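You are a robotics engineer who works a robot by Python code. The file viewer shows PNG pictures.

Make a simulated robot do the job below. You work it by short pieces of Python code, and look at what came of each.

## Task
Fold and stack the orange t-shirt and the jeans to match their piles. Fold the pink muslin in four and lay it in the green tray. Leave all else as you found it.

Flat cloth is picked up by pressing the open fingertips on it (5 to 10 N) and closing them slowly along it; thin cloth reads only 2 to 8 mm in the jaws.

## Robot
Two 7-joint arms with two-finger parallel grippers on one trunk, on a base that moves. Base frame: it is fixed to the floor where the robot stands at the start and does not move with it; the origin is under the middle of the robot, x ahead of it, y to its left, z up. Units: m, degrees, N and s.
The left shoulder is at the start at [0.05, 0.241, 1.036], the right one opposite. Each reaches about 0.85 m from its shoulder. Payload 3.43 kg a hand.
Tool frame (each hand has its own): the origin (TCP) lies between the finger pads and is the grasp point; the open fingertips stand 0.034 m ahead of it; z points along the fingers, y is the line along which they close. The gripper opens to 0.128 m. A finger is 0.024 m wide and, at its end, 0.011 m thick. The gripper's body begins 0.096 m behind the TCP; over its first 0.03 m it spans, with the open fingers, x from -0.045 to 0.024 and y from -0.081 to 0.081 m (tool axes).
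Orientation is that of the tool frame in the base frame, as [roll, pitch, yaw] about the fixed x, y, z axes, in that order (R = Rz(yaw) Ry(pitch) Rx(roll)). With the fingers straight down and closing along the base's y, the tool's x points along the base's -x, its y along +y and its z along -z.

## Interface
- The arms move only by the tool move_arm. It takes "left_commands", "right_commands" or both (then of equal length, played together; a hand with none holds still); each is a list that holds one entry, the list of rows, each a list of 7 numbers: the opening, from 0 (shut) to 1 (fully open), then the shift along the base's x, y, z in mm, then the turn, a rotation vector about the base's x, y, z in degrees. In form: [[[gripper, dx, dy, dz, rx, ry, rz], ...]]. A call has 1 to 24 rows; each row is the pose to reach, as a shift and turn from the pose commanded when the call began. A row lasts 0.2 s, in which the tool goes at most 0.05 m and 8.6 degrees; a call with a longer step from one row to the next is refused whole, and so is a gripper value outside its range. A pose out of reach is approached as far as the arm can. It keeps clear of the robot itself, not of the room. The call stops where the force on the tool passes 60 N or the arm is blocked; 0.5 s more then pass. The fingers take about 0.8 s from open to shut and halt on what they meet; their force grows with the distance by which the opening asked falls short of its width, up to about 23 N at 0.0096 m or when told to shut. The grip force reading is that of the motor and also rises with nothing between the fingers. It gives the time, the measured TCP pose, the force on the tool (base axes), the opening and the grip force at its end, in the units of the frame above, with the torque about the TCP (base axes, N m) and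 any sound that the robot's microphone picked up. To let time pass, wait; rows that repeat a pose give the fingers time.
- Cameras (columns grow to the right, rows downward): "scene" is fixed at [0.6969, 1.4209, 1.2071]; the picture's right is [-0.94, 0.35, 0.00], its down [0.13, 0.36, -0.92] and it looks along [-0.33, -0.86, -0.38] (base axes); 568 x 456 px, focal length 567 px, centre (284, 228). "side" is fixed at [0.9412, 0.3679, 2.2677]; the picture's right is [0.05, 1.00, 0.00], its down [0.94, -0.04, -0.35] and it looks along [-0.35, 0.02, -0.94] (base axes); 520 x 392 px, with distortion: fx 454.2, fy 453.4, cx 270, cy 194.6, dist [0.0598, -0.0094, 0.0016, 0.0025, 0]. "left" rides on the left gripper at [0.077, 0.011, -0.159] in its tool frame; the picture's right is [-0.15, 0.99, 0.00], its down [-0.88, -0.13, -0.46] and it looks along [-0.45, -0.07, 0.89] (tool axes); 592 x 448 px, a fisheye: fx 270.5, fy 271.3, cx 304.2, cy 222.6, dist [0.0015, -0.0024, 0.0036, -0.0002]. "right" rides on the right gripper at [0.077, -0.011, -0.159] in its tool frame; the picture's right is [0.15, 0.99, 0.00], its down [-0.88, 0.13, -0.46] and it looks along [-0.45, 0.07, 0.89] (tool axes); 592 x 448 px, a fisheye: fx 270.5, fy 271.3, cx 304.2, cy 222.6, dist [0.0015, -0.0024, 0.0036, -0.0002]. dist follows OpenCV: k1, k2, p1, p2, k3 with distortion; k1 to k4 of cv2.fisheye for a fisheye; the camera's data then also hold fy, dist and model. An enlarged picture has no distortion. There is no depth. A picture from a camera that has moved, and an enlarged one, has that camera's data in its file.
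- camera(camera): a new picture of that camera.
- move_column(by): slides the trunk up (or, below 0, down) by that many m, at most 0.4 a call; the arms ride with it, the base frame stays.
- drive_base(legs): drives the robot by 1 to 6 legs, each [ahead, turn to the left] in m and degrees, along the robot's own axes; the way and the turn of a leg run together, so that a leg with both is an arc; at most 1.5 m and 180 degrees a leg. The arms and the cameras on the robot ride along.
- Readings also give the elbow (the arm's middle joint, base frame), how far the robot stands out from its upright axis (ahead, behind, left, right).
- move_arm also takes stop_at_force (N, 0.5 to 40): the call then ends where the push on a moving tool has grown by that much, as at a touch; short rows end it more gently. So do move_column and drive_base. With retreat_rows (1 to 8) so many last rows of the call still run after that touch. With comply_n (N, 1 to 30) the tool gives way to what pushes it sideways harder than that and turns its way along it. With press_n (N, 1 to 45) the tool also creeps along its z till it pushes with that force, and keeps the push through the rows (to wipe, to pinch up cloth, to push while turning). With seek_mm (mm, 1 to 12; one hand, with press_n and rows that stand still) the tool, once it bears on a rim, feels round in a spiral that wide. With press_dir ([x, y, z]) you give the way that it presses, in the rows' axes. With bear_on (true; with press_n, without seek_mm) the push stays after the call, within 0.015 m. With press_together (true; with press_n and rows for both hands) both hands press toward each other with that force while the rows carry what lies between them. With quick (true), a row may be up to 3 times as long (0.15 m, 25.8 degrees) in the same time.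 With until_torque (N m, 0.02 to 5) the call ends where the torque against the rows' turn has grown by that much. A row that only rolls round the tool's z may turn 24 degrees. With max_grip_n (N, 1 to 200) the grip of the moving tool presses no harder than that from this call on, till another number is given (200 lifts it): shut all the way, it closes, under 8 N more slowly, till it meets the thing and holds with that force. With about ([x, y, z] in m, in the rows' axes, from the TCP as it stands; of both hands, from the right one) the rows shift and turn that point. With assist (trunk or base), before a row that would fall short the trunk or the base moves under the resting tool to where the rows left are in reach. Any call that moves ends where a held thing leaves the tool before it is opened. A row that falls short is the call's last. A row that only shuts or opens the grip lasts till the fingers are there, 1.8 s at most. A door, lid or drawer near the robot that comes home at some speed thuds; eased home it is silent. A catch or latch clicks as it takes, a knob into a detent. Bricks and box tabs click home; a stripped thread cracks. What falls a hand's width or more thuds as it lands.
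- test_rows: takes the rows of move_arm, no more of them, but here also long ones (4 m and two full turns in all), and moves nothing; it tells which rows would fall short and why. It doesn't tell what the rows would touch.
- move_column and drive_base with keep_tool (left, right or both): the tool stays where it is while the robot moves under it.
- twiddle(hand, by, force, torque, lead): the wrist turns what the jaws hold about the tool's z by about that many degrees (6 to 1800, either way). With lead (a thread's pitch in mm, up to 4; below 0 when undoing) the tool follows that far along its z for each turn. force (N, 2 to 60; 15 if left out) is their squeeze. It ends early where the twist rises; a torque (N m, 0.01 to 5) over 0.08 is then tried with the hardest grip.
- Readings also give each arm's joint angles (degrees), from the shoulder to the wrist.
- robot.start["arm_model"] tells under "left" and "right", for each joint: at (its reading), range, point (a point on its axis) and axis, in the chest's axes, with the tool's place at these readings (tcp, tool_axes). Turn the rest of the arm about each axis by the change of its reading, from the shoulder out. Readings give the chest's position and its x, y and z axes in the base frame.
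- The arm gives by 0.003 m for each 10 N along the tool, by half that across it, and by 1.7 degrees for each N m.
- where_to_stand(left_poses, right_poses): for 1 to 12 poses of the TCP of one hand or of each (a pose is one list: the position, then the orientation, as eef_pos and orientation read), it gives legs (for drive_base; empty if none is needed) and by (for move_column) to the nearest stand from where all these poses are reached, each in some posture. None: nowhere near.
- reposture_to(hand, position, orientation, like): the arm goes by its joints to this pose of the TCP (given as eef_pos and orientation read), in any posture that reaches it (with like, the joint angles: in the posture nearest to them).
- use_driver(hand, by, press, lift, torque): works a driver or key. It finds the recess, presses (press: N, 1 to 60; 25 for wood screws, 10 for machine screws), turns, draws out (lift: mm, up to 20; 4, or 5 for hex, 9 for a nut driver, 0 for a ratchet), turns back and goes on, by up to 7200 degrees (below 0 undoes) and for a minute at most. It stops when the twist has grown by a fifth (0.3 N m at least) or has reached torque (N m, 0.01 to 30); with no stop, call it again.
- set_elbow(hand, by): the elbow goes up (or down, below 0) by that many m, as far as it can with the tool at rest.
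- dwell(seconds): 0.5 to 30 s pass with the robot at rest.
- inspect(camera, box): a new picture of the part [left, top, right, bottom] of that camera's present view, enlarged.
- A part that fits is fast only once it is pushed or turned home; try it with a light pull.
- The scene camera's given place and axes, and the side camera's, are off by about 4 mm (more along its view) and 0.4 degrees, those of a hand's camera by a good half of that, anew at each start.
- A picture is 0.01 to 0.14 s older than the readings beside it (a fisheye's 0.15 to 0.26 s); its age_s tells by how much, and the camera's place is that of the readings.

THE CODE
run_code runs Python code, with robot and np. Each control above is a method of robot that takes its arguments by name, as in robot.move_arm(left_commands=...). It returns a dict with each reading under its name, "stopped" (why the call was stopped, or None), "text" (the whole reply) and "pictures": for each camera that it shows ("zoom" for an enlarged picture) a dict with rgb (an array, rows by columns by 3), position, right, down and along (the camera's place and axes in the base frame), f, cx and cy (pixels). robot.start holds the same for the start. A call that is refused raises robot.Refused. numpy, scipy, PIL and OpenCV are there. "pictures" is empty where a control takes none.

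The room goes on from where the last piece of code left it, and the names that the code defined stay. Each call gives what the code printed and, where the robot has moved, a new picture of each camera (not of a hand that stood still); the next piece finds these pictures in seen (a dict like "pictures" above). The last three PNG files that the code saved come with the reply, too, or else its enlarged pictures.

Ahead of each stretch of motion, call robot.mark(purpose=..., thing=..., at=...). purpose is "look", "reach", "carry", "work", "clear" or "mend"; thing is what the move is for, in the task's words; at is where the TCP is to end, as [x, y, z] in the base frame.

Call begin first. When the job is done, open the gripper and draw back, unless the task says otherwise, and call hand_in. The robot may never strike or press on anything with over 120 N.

Request:
begin()

```text
The code runs in /workdir/runs/start0.
t: 0.0
left_eef_pos: [0.4025, 0.4657, 0.9447]
left_orientation: [-179.9, 0.1, -179.8]
left_force: [0.0, 0.0, 0.0]
left_wrist_torque: [0.0, 0.0, 0.0]
left_opening: 0.128
left_gripper_force: 0.0
left_joint angles: [-16.9, 114.4, 23.3, 94.8, 113.7, -92.3, 14.0]
left_elbow: [0.107, 0.52, 1.16]
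right_eef_pos: [0.3723, 0.0175, 1.0436]
right_orientation: [180.0, -0.1, 180.0]
right_force: [0.0, 0.0, 0.0]
right_wrist_torque: [0.0, 0.0, 0.0]
right_opening: 0.128
right_gripper_force: 0.1
right_joint angles: [129.1, 8.6, -92.6, 84.0, -51.7, 97.1, -103.0]
right_elbow: [0.291, -0.268, 1.23]
trunk travel left (down, up): [-0.207, 0.194]
robot x, y, heading: [0.0014, 0.0044, 0.1]
stands out: [0.45, 0.28, 0.59, 0.32]
chest position: [-0.0, -0.0, 1.0358]
chest axes: [[1.0, 0.0, 0.0], [0.0, 1.0, 0.0], [0.0, 0.0, 1.0]]
at 0 s; pictures: scene, right, left, side
```

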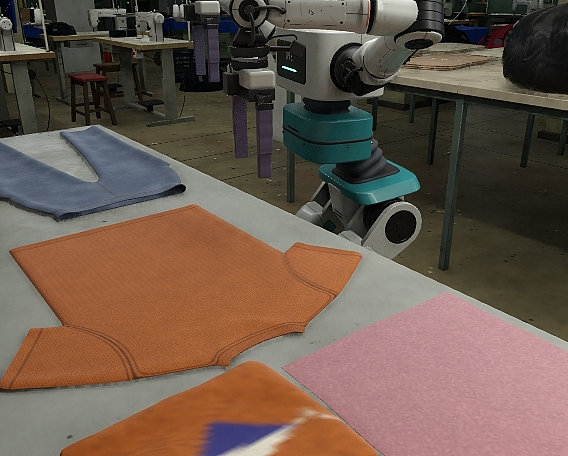

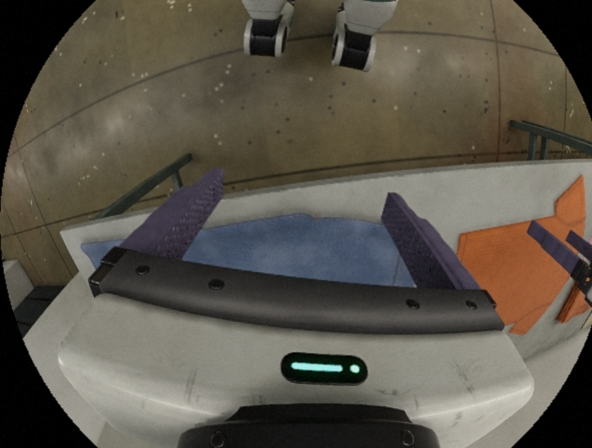

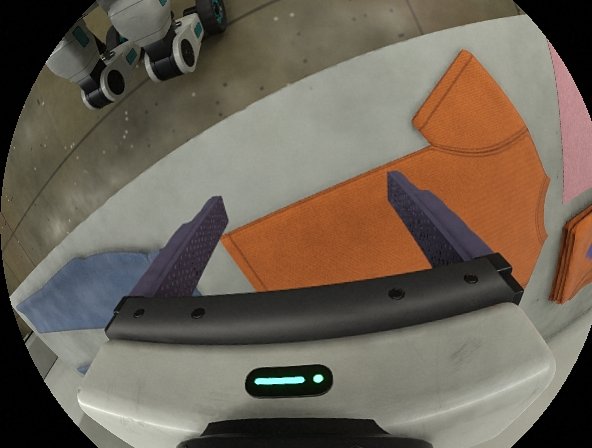

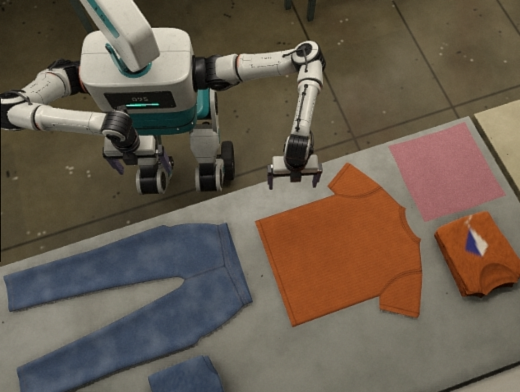

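```python
import pickle
from PIL import Image
print(robot.start.keys())
for k,v in robot.start['pictures'].items():
    print(k,{a:(b if a!='rgb' else b.shape) for a,b in v.items()})
print(robot.start['arm_model'])
Image.fromarray(robot.start['pictures']['side']['rgb']).resize((1560,1176),Image.LANCZOS).save('side0.png')
Image.fromarray(robot.start['pictures']['scene']['rgb']).resize((1420,1140),Image.LANCZOS).save('scene0.png')
```

```text
dict_keys(['stopped', 'text', 't', 'left_eef_pos', 'left_orientation', 'left_force', 'left_wrist_torque', 'left_opening', 'left_gripper_force', 'left_joint angles', 'left_elbow', 'right_eef_pos', 'right_orientation', 'right_force', 'right_wrist_torque', 'right_opening', 'right_gripper_force', 'right_joint angles', 'right_elbow', 'trunk travel left (down, up)', 'robot x, y, heading', 'stands out', 'chest position', 'chest axes', 'pictures', 'arm_model'])
scene {'position': array([0.6969, 1.4209, 1.2071]), 'right': array([-0.9357,  0.3527,  0.    ]), 'down': array([ 0.1349,  0.3579, -0.924 ]), 'along': array([-0.3259, -0.8646, -0.3825]), 'f': 567.4, 'cx': 284.0, 'cy': 228.0, 'age_s': 0.043, 'rgb': (456, 568, 3)}
right {'position': array([0.2968, 0.0053, 1.203 ]), 'right': array([-1.469e-01,  9.892e-01,  7.000e-04]), 'down': array([0.8802, 0.1304, 0.4564]), 'along': array([ 0.4513,  0.0677, -0.8898]), 'f': 270.5, 'cx': 304.2, 'cy': 222.6, 'fy': 271.3, 'dist': array([ 0.0015, -0.0024,  0.0036, -0.0002]), 'model': 'fisheye', 'age_s': 0.206, 'rgb': (448, 592, 3)}
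left {'position': array([0.3248, 0.4765, 1.1032]), 'right': array([ 0.1432,  0.9896, -0.0013]), 'down': array([ 0.8794, -0.1266,  0.459 ]), 'along': array([ 0.4541, -0.067 , -0.8884]), 'f': 270.5, 'cx': 304.2, 'cy': 222.6, 'fy': 271.3, 'dist': array([ 0.0015, -0.0024,  0.0036, -0.0002]), 'model': 'fisheye', 'age_s': 0.235, 'rgb': (448, 592, 3)}
side {'position': array([0.9412, 0.3679, 2.2677]), 'right': array([0.0462, 0.9989, 0.    ]), 'down': array([ 0.9362, -0.0433, -0.3488]), 'along': array([-0.3484,  0.0161, -0.9372]), 'f': 454.2, 'cx': 270.0, 'cy': 194.6, 'fy': 453.4, 'dist': array([ 0.0598, -0.0094,  0.0016,  0.0025,  0.    ]), 'model': 'radial', 'age_s': 0.02, 'rgb': (392, 520, 3)}
{'left': {'at': [-16.92, 114.38, 23.26, 94.85, 113.71, -92.32, 14.04], 'range': [[-66.0, 170.0], [-23.0, 147.0], [-147.0, 147.0], [2.0, 144.0], [-164.0, 164.0], [-115.0, 115.0], [-172.0, 172.0]], 'point': [[0.05, 0.1767, 0.0], [0.05, 0.2411, 0.0], [0.0612, 0.3259, 0.0367], [0.1069, 0.5203, 0.1239], [0.2041, 0.5151, 0.1361], [0.402, 0.4663, 0.1449], [0.4021, 0.4662, 0.0899]], 'axis': [[0.0, -1.0, 0.0], [0.9567, 0.0, -0.2911], [-0.1201, -0.9108, -0.3949], [0.1342, 0.3792, -0.9155], [-0.97, 0.2394, -0.043], [-0.2397, -0.9708, 0.0019], [-0.002, 0.0024, 1.0]], 'slides': [False, False, False, False, False, False, False], 'tcp': [0.4024, 0.4657, -0.0911], 'tool_axes': [[-1.0, -0.0029, -0.002], [-0.0029, 1.0, -0.0024], [0.002, -0.0024, -1.0]]}, 'right': {'at': [129.12, 8.56, -92.6, 84.04, -51.7, 97.08, -102.98], 'range': [[-66.0, 170.0], [-23.0, 147.0], [-147.0, 147.0], [2.0, 144.0], [-164.0, 164.0], [-115.0, 115.0], [-172.0, 172.0]], 'point': [[0.05, -0.1768, 0.0], [0.05, -0.2412, 0.0], [0.1213, -0.255, 0.058], [0.2907, -0.2676, 0.1946], [0.3271, -0.1797, 0.2187], [0.3725, 0.0175, 0.2438], [0.3725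, 0.0176, 0.1888]], 'axis': [[0.0, -1.0, 0.0], [0.6309, 0.0, -0.7758], [0.7672, -0.1489, 0.6239], [-0.6251, 0.0448, 0.7793], [0.2228, 0.9671, 0.1231], [-0.9745, 0.2244, 0.0009], [-0.0009, 0.0, -1.0]], 'slides': [False, False, False, False, False, False, False], 'tcp': [0.3723, 0.0176, 0.0078], 'tool_axes': [[-1.0, -0.0002, 0.0009], [-0.0002, 1.0, 0.0], [-0.0009, 0.0, -1.0]]}}
at 0 s; pictures: side0.png, scene0.png
```

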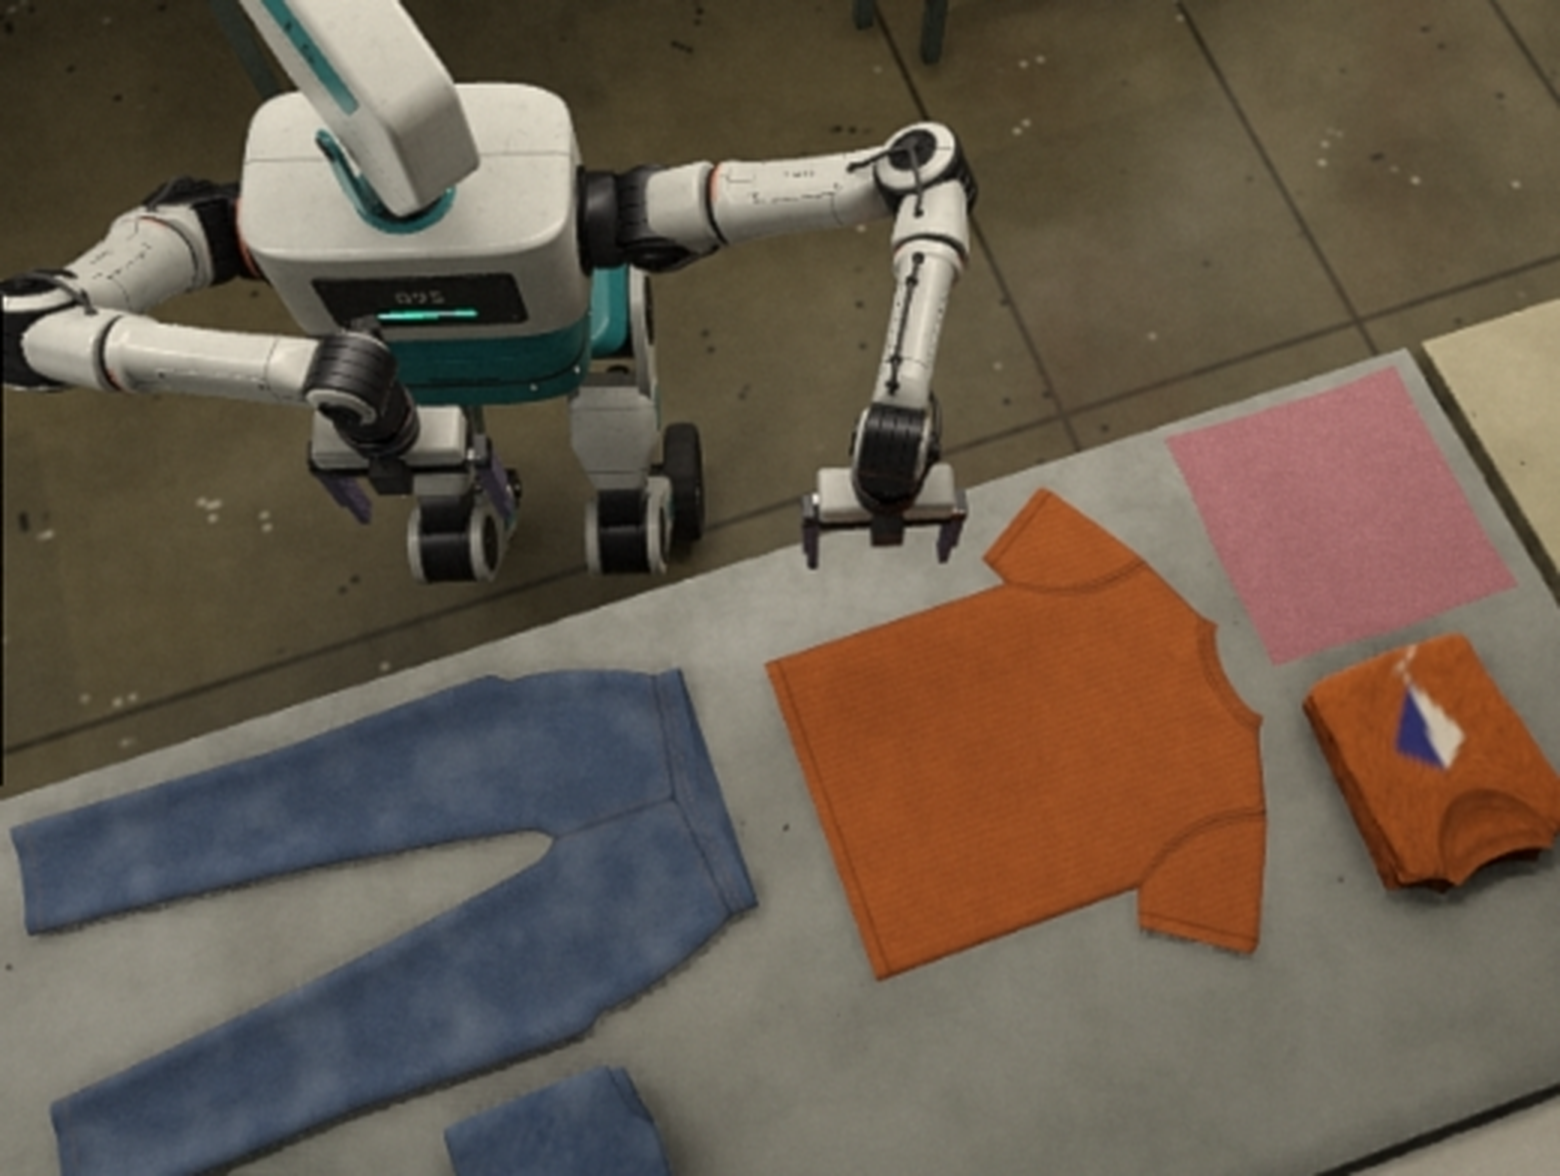

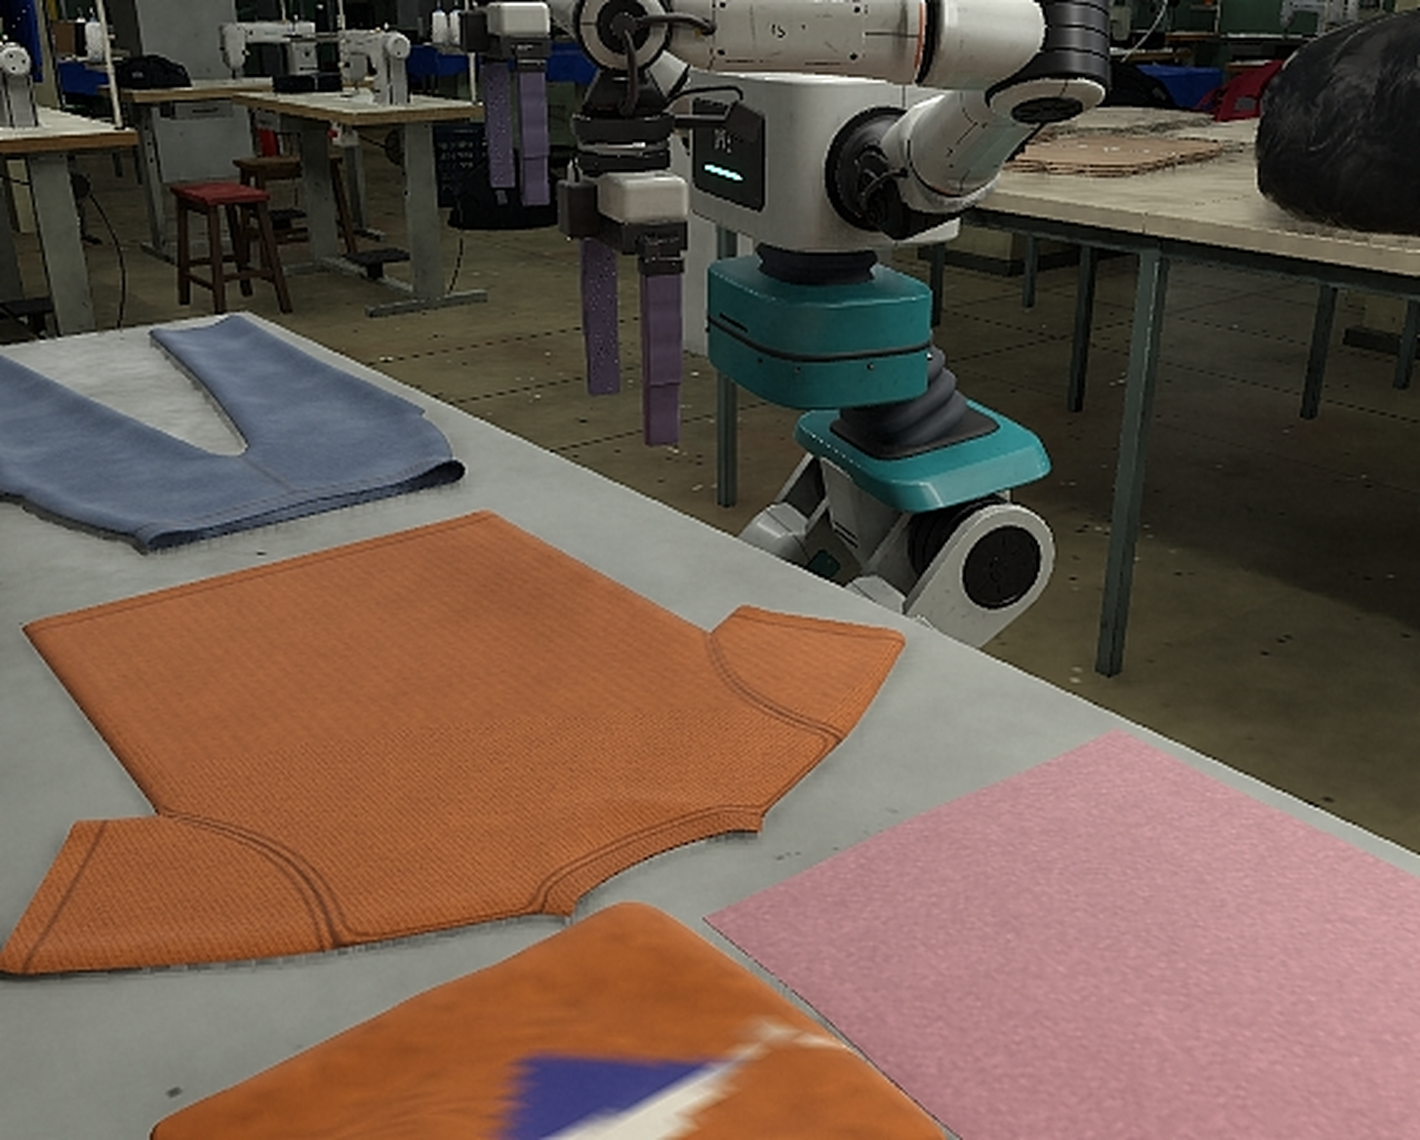

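```python
def insp(cam,box,name=None):
    r=robot.inspect(camera=cam,box=box)
    p=r['pictures']['zoom']
    if name: Image.fromarray(p['rgb']).save(name)
    return p
z1=insp('side',[415,195,520,310],'z1.png')
z2=insp('side',[130,320,250,392],'z2.png')
z3=insp('left',[480,150,592,330],'z3.png')
print(z1['rgb'].shape)
```

```text
(392, 520, 3)
at 0 s; pictures: z1.png, z2.png, z3.png
```

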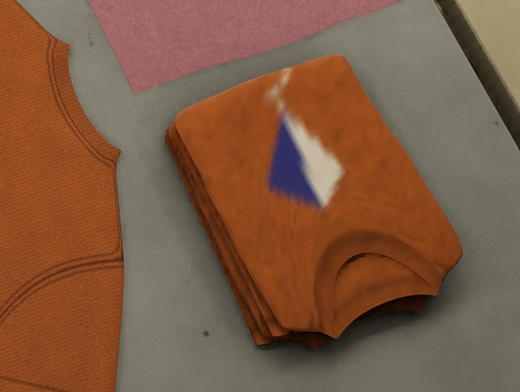

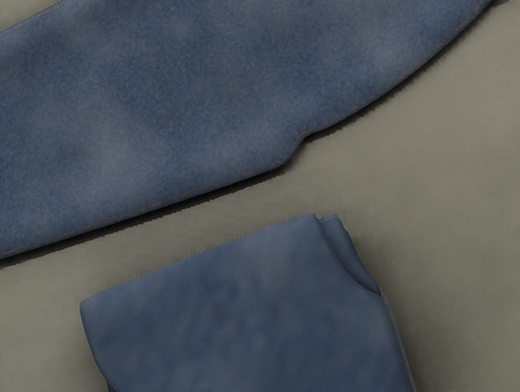

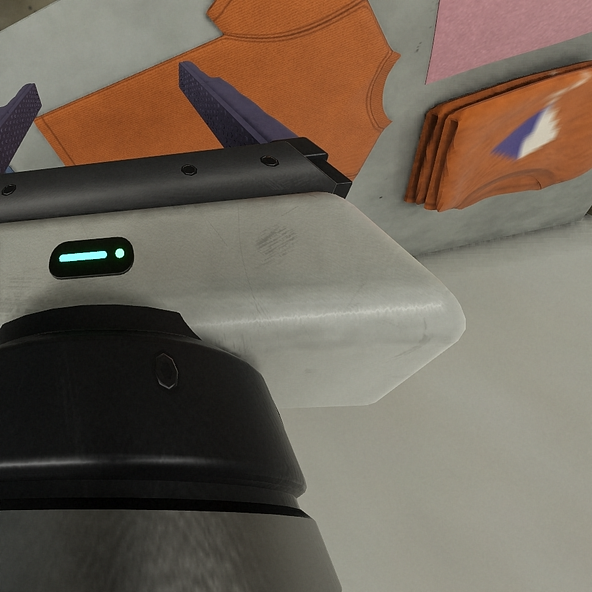

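```python
z1=insp('left',[500,0,592,140],'z1.png')
z2=insp('right',[0,180,140,400],'z2.png')
z3=insp('right',[480,100,592,350],'z3.png')
print({k:v for k,v in z1.items() if k!='rgb'})
```

```text
{'position': array([0.3248, 0.4765, 1.1032]), 'right': array([ 0.1432,  0.9896, -0.0013]), 'down': array([ 0.8794, -0.1266,  0.459 ]), 'along': array([ 0.4541, -0.067 , -0.8884]), 'f': 336.9, 'cx': -130.7, 'cy': 722.3, 'age_s': 0.235}
at 0 s; pictures: z1.png, z2.png, z3.png
```

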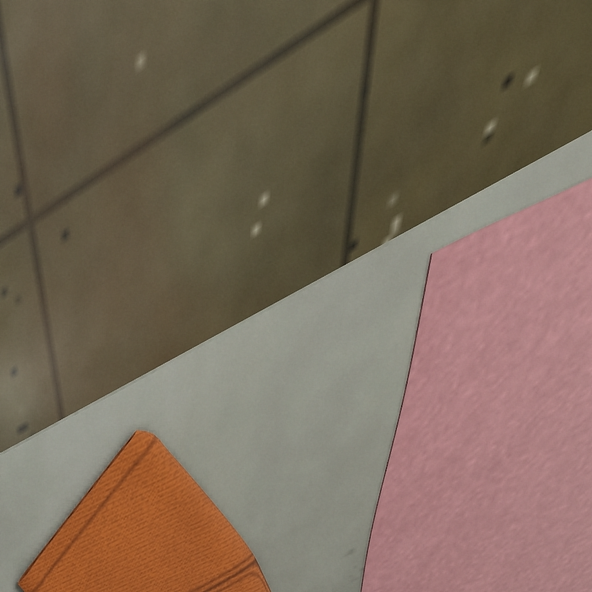

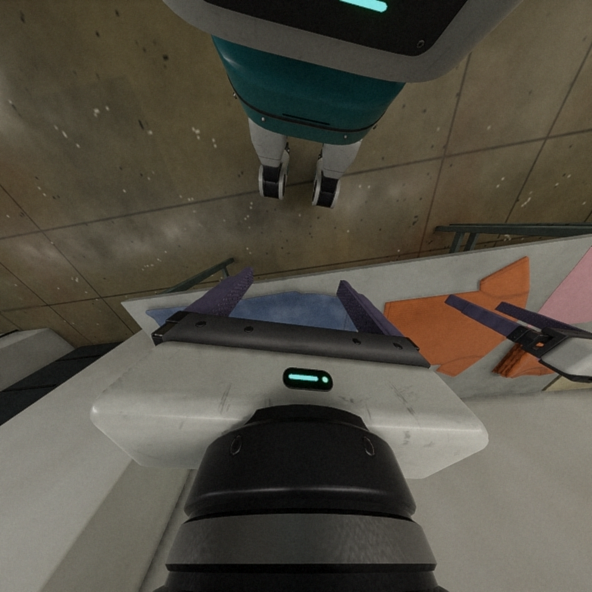

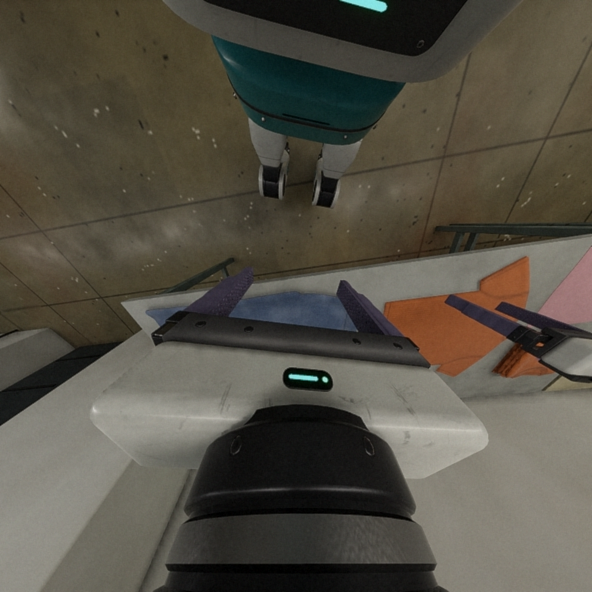

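```python
import cv2
from scipy.spatial.transform import Rotation as Rot
def camR(p):
    return np.array([p['right'],p['down'],p['along']],float)
def ray(p,u,v):
    f=p['f']; fy=p.get('fy',f)
    K=np.array([[f,0,p['cx']],[0,fy,p['cy']],[0,0,1.]])
    m=p.get('model')
    pt=np.array([[[u,v]]],float)
    if m=='fisheye':
        x=(u-p['cx'])/f; y=(v-p['cy'])/fy; td=np.hypot(x,y); th=td; k=p['dist']
        for i in range(10):
            th=td/(1+k[0]*th**2+k[1]*th**4+k[2]*th**6+k[3]*th**8)
        d=np.array([x/max(td,1e-9)*np.sin(th),y/max(td,1e-9)*np.sin(th),np.cos(th)])
    elif m=='radial':
        n=cv2.undistortPoints(pt,K,np.array(p['dist']))[0,0]; d=np.array([n[0],n[1],1.])
    else:
        d=np.array([(u-p['cx'])/f,(v-p['cy'])/fy,1.])
    d=camR(p).T@d
    return np.array(p['position'],float),d/np.linalg.norm(d)
def onz(p,u,v,z):
    o,d=ray(p,u,v); return o+d*(z-o[2])/d[2]
def proj(p,P):
    P=np.asarray(P,float); sh=P.shape[:-1]
    c=(P.reshape(-1,3)-np.array(p['position']))@camR(p).T
    f=p['f']; fy=p.get('fy',f); m=p.get('model')
    if m=='fisheye':
        r=np.hypot(c[:,0],c[:,1]); th=np.arctan2(r,c[:,2]); k=p['dist']
        td=th*(1+k[0]*th**2+k[1]*th**4+k[2]*th**6+k[3]*th**8)
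        x=c[:,0]/np.maximum(r,1e-9)*td; y=c[:,1]/np.maximum(r,1e-9)*td
    else:
        zz=np.where(c[:,2]>1e-3,c[:,2],1e-3)
        x=c[:,0]/zz; y=c[:,1]/zz
        if m=='radial':
            k1,k2,p1,p2,k3=p['dist']; r2=x*x+y*y; s=1+k1*r2+k2*r2*r2+k3*r2**3
            s=np.where(r2>2,1,s)
            x,y=x*s+2*p1*x*y+p2*(r2+2*x*x), y*s+p1*(r2+2*y*y)+2*p2*x*y
    return np.stack([x*f+p['cx'],y*fy+p['cy']],-1).reshape(*sh,2)
def tri(*rs):
    A=np.zeros((3,3));b=np.zeros(3)
    for o,d in rs:
        M=np.eye(3)-np.outer(d,d);A+=M;b+=M@o
    X=np.linalg.solve(A,b)
    return X,[round(float(np.linalg.norm(np.cross(X-o,d))),4) for o,d in rs]
np.set_printoptions(precision=4,suppress=True,linewidth=160)
S=robot.start['pictures']
def sd(u,v): return ray(S['side'],u/3-.33,v/3-.33)
def sc(u,v): return ray(S['scene'],u/2.5-.3,v/2.5-.3)
for n,a,b in [('musl near R',(1166,439),(1118,730)),('musl far R',(1275,665),(703,918)),('hem near',(766,664),(488,511)),('hem far',(879,979),(23,628)),('sleeve near',(1044,487),(905,636)),('collar near',(1215,625),(761,828)),('collar far',(1262,718),(571,913)),('jean waist near',(680,669),(463,465)),('jean cuff',(11,829),(238,314))]:
    print(n,tri(sd(*a),sc(*b)))
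```

```text
musl near R (array([0.2256, 0.8248, 0.8046]), [0.0059, 0.0059])
musl far R (array([0.5108, 0.9051, 0.8029]), [0.0046, 0.0046])
hem near (array([0.4869, 0.3386, 0.8084]), [0.0039, 0.0039])
hem far (array([0.8289, 0.442 , 0.8041]), [0.0043, 0.0043])
sleeve near (array([0.2833, 0.6729, 0.8081]), [0.0052, 0.0052])
collar near (array([0.4594, 0.8467, 0.8042]), [0.0066, 0.0066])
collar far (array([0.5691, 0.8805, 0.8033]), [0.0061, 0.0061])
jean waist near (array([0.4893, 0.2433, 0.818 ]), [0.0058, 0.0058])
jean cuff (array([ 0.6319, -0.4565,  0.8202]), [0.004, 0.004])
at 0 s; pictures: none, as the robot has not moved
```

```python
ZT=0.80
a=onz(S['side'],0,266,ZT); b=onz(S['side'],1404/3,349/3,ZT)
print(a,b)
ang=np.degrees(np.arctan2(-(b-a)[0],(b-a)[1])); print('table yaw',ang)
TH=np.radians(ang)
# table frame: U away from robot, V to the left
eU=np.array([np.cos(TH),np.sin(TH),0]); eV=np.array([-np.sin(TH),np.cos(TH),0]); eZ=np.array([0,0,1.])
def W(u,v,z=ZT): return u*eU+v*eV+z*eZ
def T(P): P=np.asarray(P); return np.array([P@eU,P@eV,P[2]])
print(T(a),T(b))
from PIL import ImageDraw
def ortho(p,u0,u1,v0,v1,z=ZT,res=0.0015,grid=0.1,name=None):
    us=np.arange(u1,u0,-res); vs=np.arange(v1,v0,-res)
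    UU,VV=np.meshgrid(us,vs,indexing='ij')
    P=UU[...,None]*eU+VV[...,None]*eV+z*eZ
    q=proj(p,P).astype(np.float32)
    im=cv2.remap(np.ascontiguousarray(p['rgb']),q[...,0],q[...,1],cv2.INTER_CUBIC)
    I=Image.fromarray(im); d=ImageDraw.Draw(I,'RGBA')
    if grid:
        for u in np.arange(np.ceil(u0/grid)*grid,u1,grid):
            y=(u1-u)/res; d.line([(0,y),(I.width,y)],fill=(255,255,255,70)); d.text((2,y+1),'%.2f'%u,fill=(255,255,0,255))
        for v in np.arange(np.ceil(v0/grid)*grid,v1,grid):
            x=(v1-v)/res; d.line([(x,0),(x,I.height)],fill=(255,255,255,70)); d.text((x+2,2),'%.2f'%v,fill=(255,255,0,255))
    if name: I.save(name)
    return I
ortho(S['side'],0.3,1.5,-0.8,1.3,z=0.805,res=0.0014,name='o1.png');ortho(S['scene'],0.3,1.5,-0.8,1.3,z=0.805,res=0.0014,name='o2.png')
```

```text
[ 0.5988 -0.4832  0.8   ] [0.1247 1.1245 0.8   ]
table yaw 16.430946480333777
[ 0.4377 -0.6329  0.8   ] [0.4377 1.0433 0.8   ]
at 0 s; pictures: o1.png, o2.png
```

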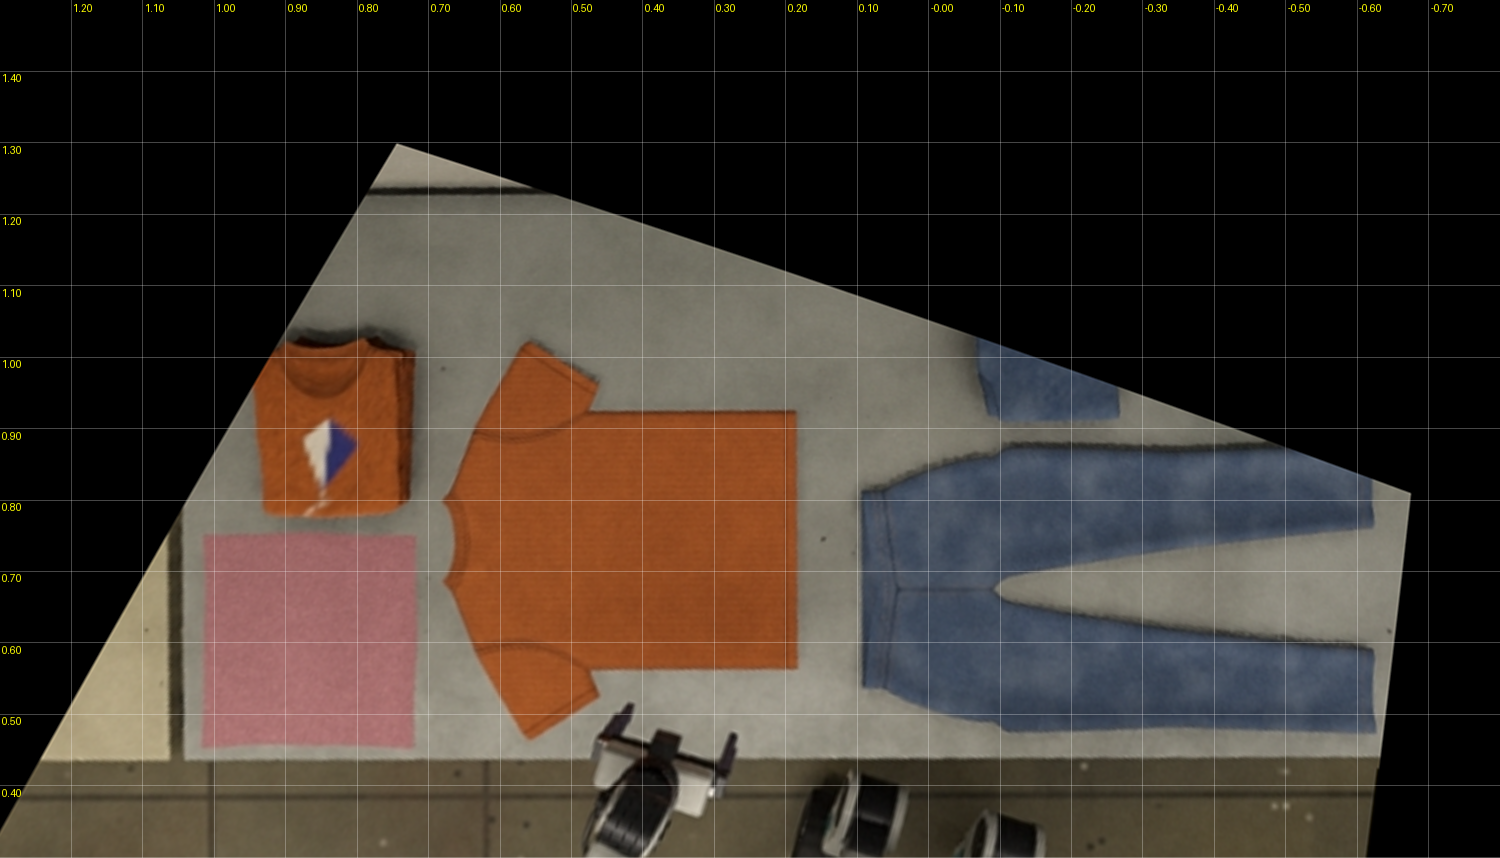

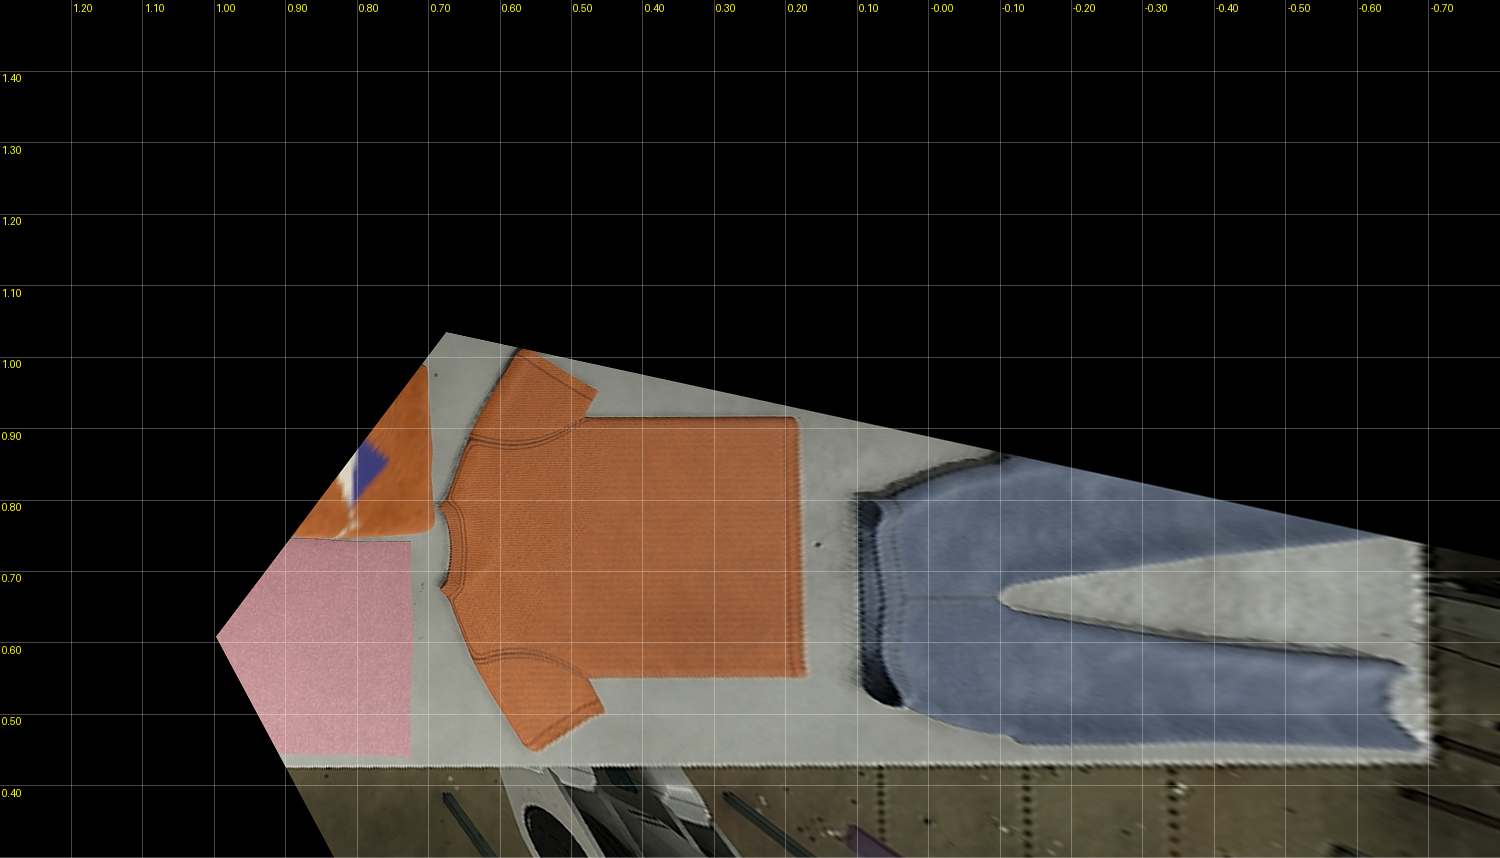

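```python
z1=insp('left',[540,195,592,310],'z1.png')
z2=insp('side',[455,250,520,305],'z2.png')
z3=insp('scene',[0,120,200,230],'z3.png')
print({k:v for k,v in z1.items() if k!='rgb'})
```

```text
{'position': array([0.3248, 0.4765, 1.1032]), 'right': array([ 0.1432,  0.9896, -0.0013]), 'down': array([ 0.8794, -0.1266,  0.459 ]), 'along': array([ 0.4541, -0.067 , -0.8884]), 'f': 788.2, 'cx': -927.9, 'cy': 135.3, 'age_s': 0.235}
at 0 s; pictures: z1.png, z2.png, z3.png
```

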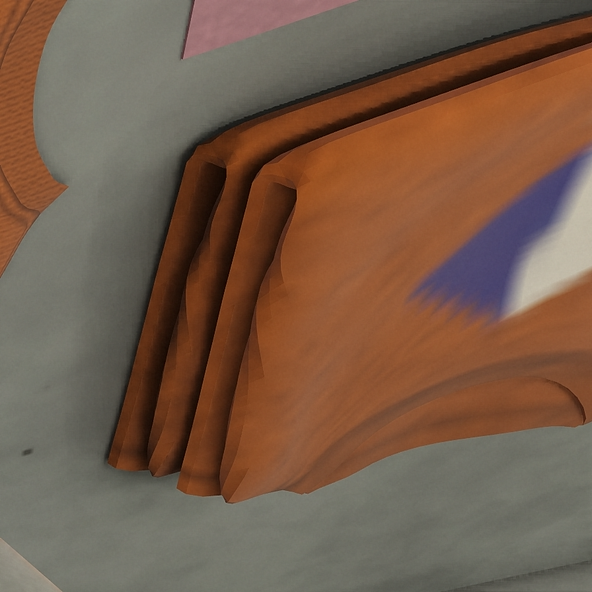

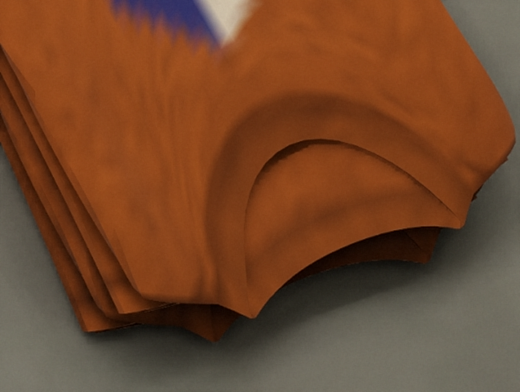

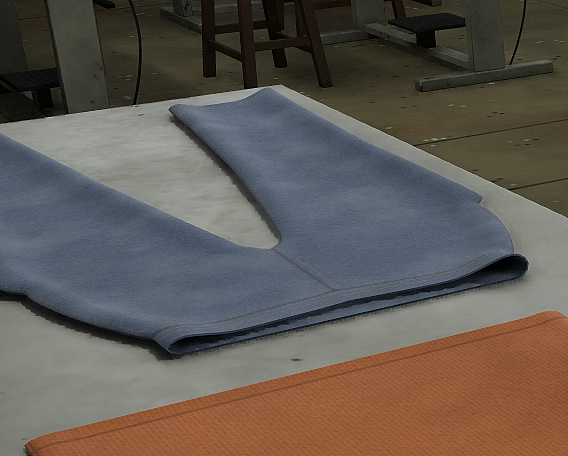

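```python
z1=insp('left',[570,250,592,330],'z1.png')
z2=insp('left',[20,300,130,420],'z2.png')
z3=insp('right',[545,290,592,360],'z3.png')
print({k:v for k,v in z1.items() if k!='rgb'})
```

```text
{'position': array([0.3248, 0.4765, 1.1032]), 'right': array([ 0.1432,  0.9896, -0.0013]), 'down': array([ 0.8794, -0.1266,  0.459 ]), 'along': array([ 0.4541, -0.067 , -0.8884]), 'f': 297.5, 'cx': -46.0, 'cy': -46.0, 'age_s': 0.235}
at 0 s; pictures: z1.png, z2.png, z3.png
```

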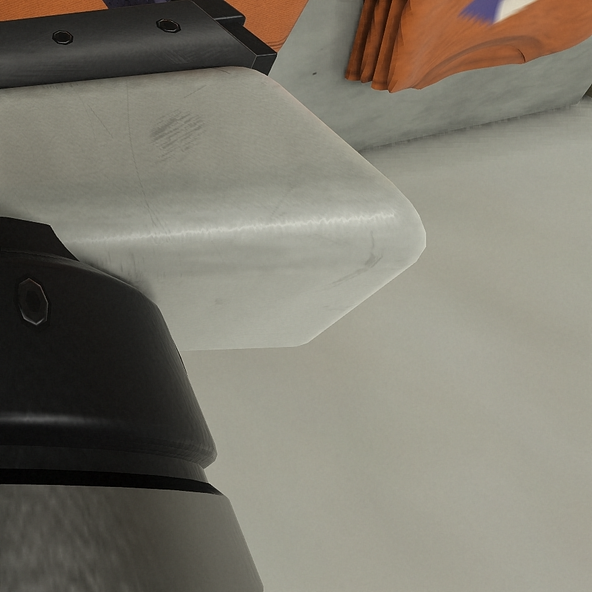

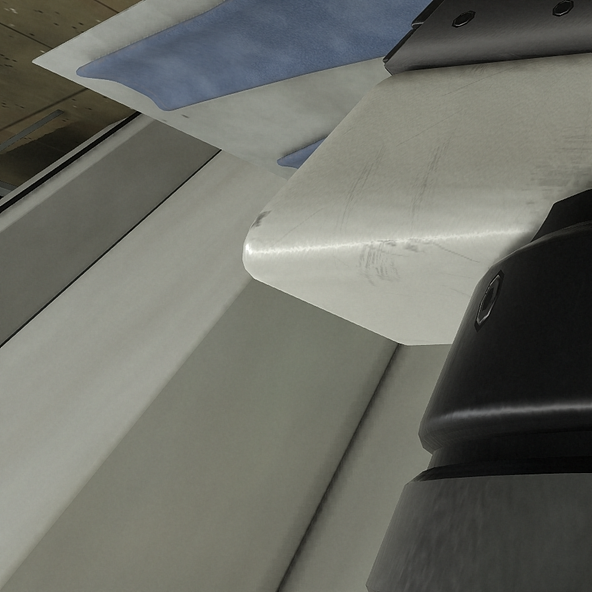

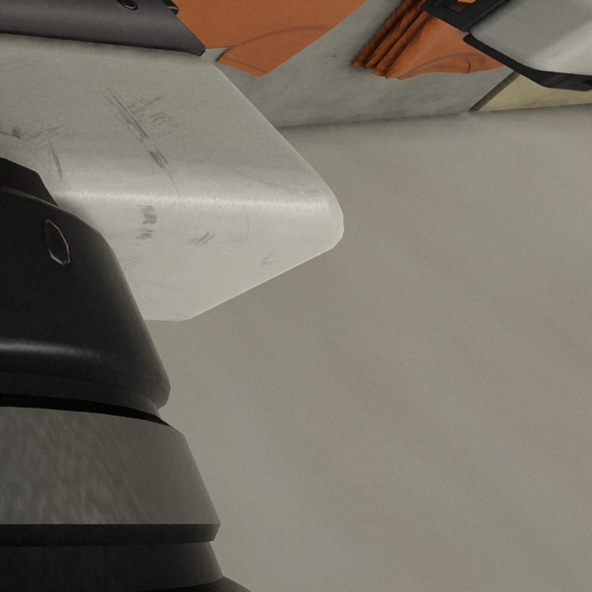

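```python
z1=insp('right',[560,130,592,300],'z1.png')
z2=insp('scene',[270,90,430,270],'z2.png')
z3=insp('side',[110,80,250,200],'z3.png')
print({k:v for k,v in z1.items() if k!='rgb'})
print(robot.where_to_stand.__doc__)
print([m for m in dir(robot) if not m.startswith('_')])
```

```text
{'position': array([0.2968, 0.0053, 1.203 ]), 'right': array([-0.1469,  0.9892,  0.0007]), 'down': array([0.8802, 0.1304, 0.4564]), 'along': array([ 0.4513,  0.0677, -0.8898]), 'f': 526.7, 'cx': -537.7, 'cy': 325.8, 'age_s': 0.206}
None
['Refused', 'start']
at 0 s; pictures: z1.png, z2.png, z3.png
```

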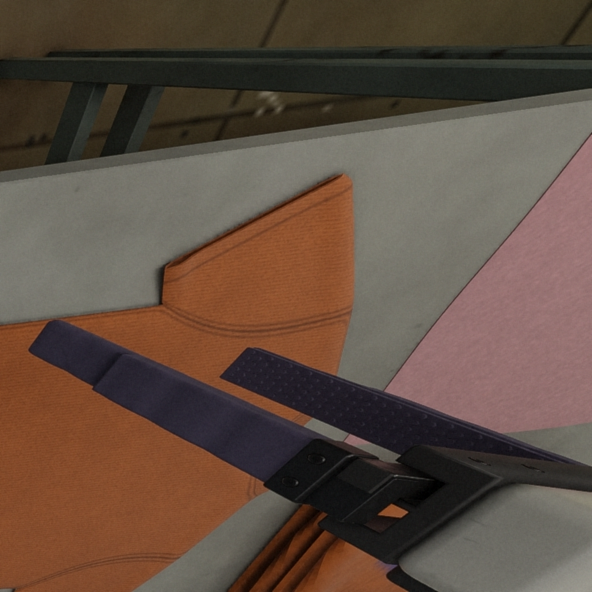

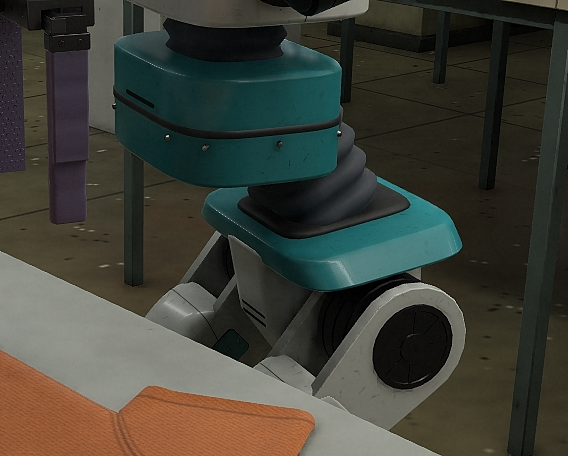

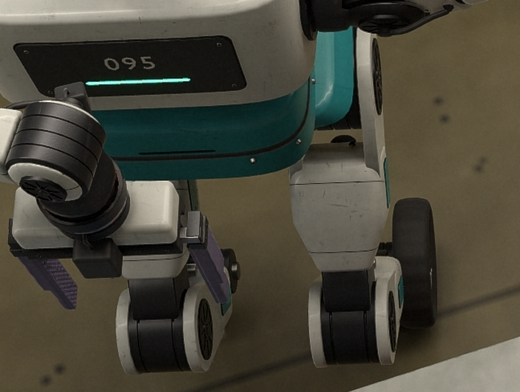

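```python
for a,b in [((254,160),(167,138)),((283,146),(206,148)),((304,111),(280,144)),((141,153),(127,93)),((215,150),(153,106))]:
    print(tri(ray(z3,*a),ray(z2,*b)))
# knee from right cam & side
print('knee',tri(ray(z3,350,365),ray(S['right'],354,70)))
# shirt pile top: kite tip
zs=insp('side',[430,205,510,275],'z1.png'); zc=insp('scene',[150,350,390,456],'z2.png')
AM=robot.start['arm_model']
def fk(side,q,chest=np.zeros(3),Rc=np.eye(3),pts=False):
    m=AM[side]; R=np.eye(3); t=np.zeros(3); P=[]
    for i in range(7):
        a=np.array(m['axis'][i]); a/=np.linalg.norm(a); p=np.array(m['point'][i])
        P.append(R@p+t)
        Ri=Rot.from_rotvec(a*np.radians(q[i]-m['at'][i])).as_matrix()
        t=t+R@(p-Ri@p); R=R@Ri
    pos=R@np.array(m['tcp'])+t; Rt=R@np.array(m['tool_axes']).T
    if pts: return chest+Rc@pos,Rc@Rt,[chest+Rc@p for p in P]
    return chest+Rc@pos,Rc@Rt
print(fk('left',[0,0,0,0,0,0,0],pts=True))
print(fk('right',[0,0,0,0,0,0,0],pts=True))
```

```text
(array([0.1419, 0.081 , 0.8401]), [0.0055, 0.0055])
(array([0.1164, 0.1118, 0.8325]), [0.0104, 0.0104])
(array([0.0587, 0.1376, 0.8317]), [0.0234, 0.0234])
(array([ 0.1409, -0.0357,  0.863 ]), [0.0052, 0.0052])
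(array([0.1425, 0.0441, 0.8657]), [0.0052, 0.0052])
knee (array([0.2056, 0.1317, 0.3794]), [0.01, 0.01])
(array([ 0.0499,  0.2411, -0.8461]), array([[-1.    ,  0.0001, -0.0001],
       [ 0.0001,  1.    , -0.    ],
       [ 0.0001, -0.    , -1.    ]]), [array([0.05  , 0.1767, 0.    ]), array([0.05  , 0.2411, 0.    ]), array([ 0.05  ,  0.241 , -0.0931]), array([ 0.07  ,  0.241 , -0.3101]), array([ 0.05  ,  0.2411, -0.4061]), array([ 0.05  ,  0.2411, -0.6101]), array([ 0.05  ,  0.2412, -0.6651])])
(array([ 0.0499, -0.2412, -0.846 ]), array([[-1.    ,  0.0002,  0.0001],
       [ 0.0002,  1.    , -0.    ],
       [-0.0001, -0.    , -1.    ]]), [array([ 0.05  , -0.1768,  0.    ]), array([ 0.05  , -0.2412,  0.    ]), array([ 0.05  , -0.2412, -0.0929]), array([ 0.07  , -0.2412, -0.31  ]), array([ 0.05  , -0.2412, -0.4061]), array([ 0.05  , -0.2412, -0.61  ]), array([ 0.0499, -0.2412, -0.665 ])])
at 0 s; pictures: z1.png, z2.png
```

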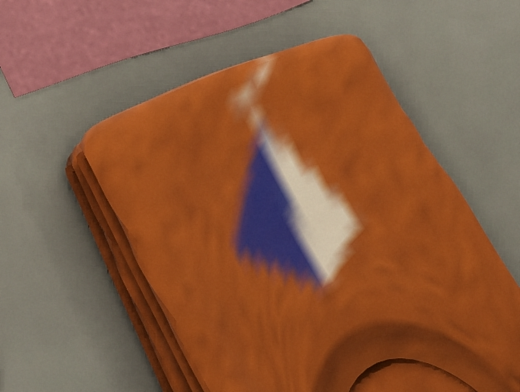

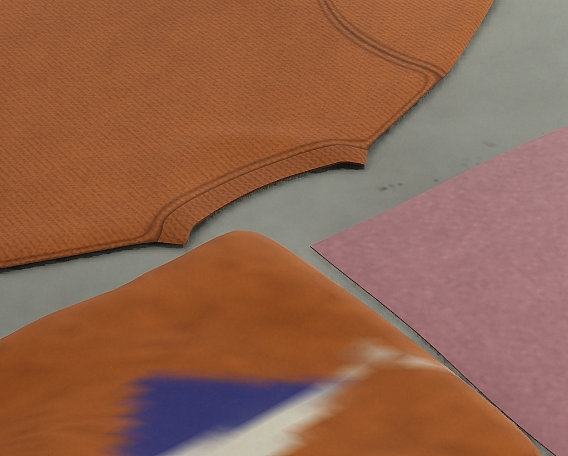

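```python
print('pile top',[ (T(x[0]),x[1]) for x in [tri(ray(zs,238,250),ray(zc,143,378)),tri(ray(zs,260,128),ray(zc,340,382))]])
for px in [(190,156),(512,124)]: print('foot',T(onz(S['right'],*px,0.0)))
zl=insp('left',[180,30,570,300],'z1.png')
ortho(S['left'],0.35,1.1,-0.2,1.1,z=0.80,res=0.001,name='o1.png')
ortho(S['right'],0.35,1.1,-0.8,1.1,z=0.80,res=0.0014,name='o2.png')
```

```text
pile top [(array([0.8776, 0.7888, 0.8359]), [0.0055, 0.0055]), (array([0.8166, 0.8362, 0.8347]), [0.0058, 0.0058])]
foot [ 0.4681 -0.6547 -0.    ]
foot [0.4667 1.0196 0.    ]
at 0 s; pictures: z1.png, o1.png, o2.png
```

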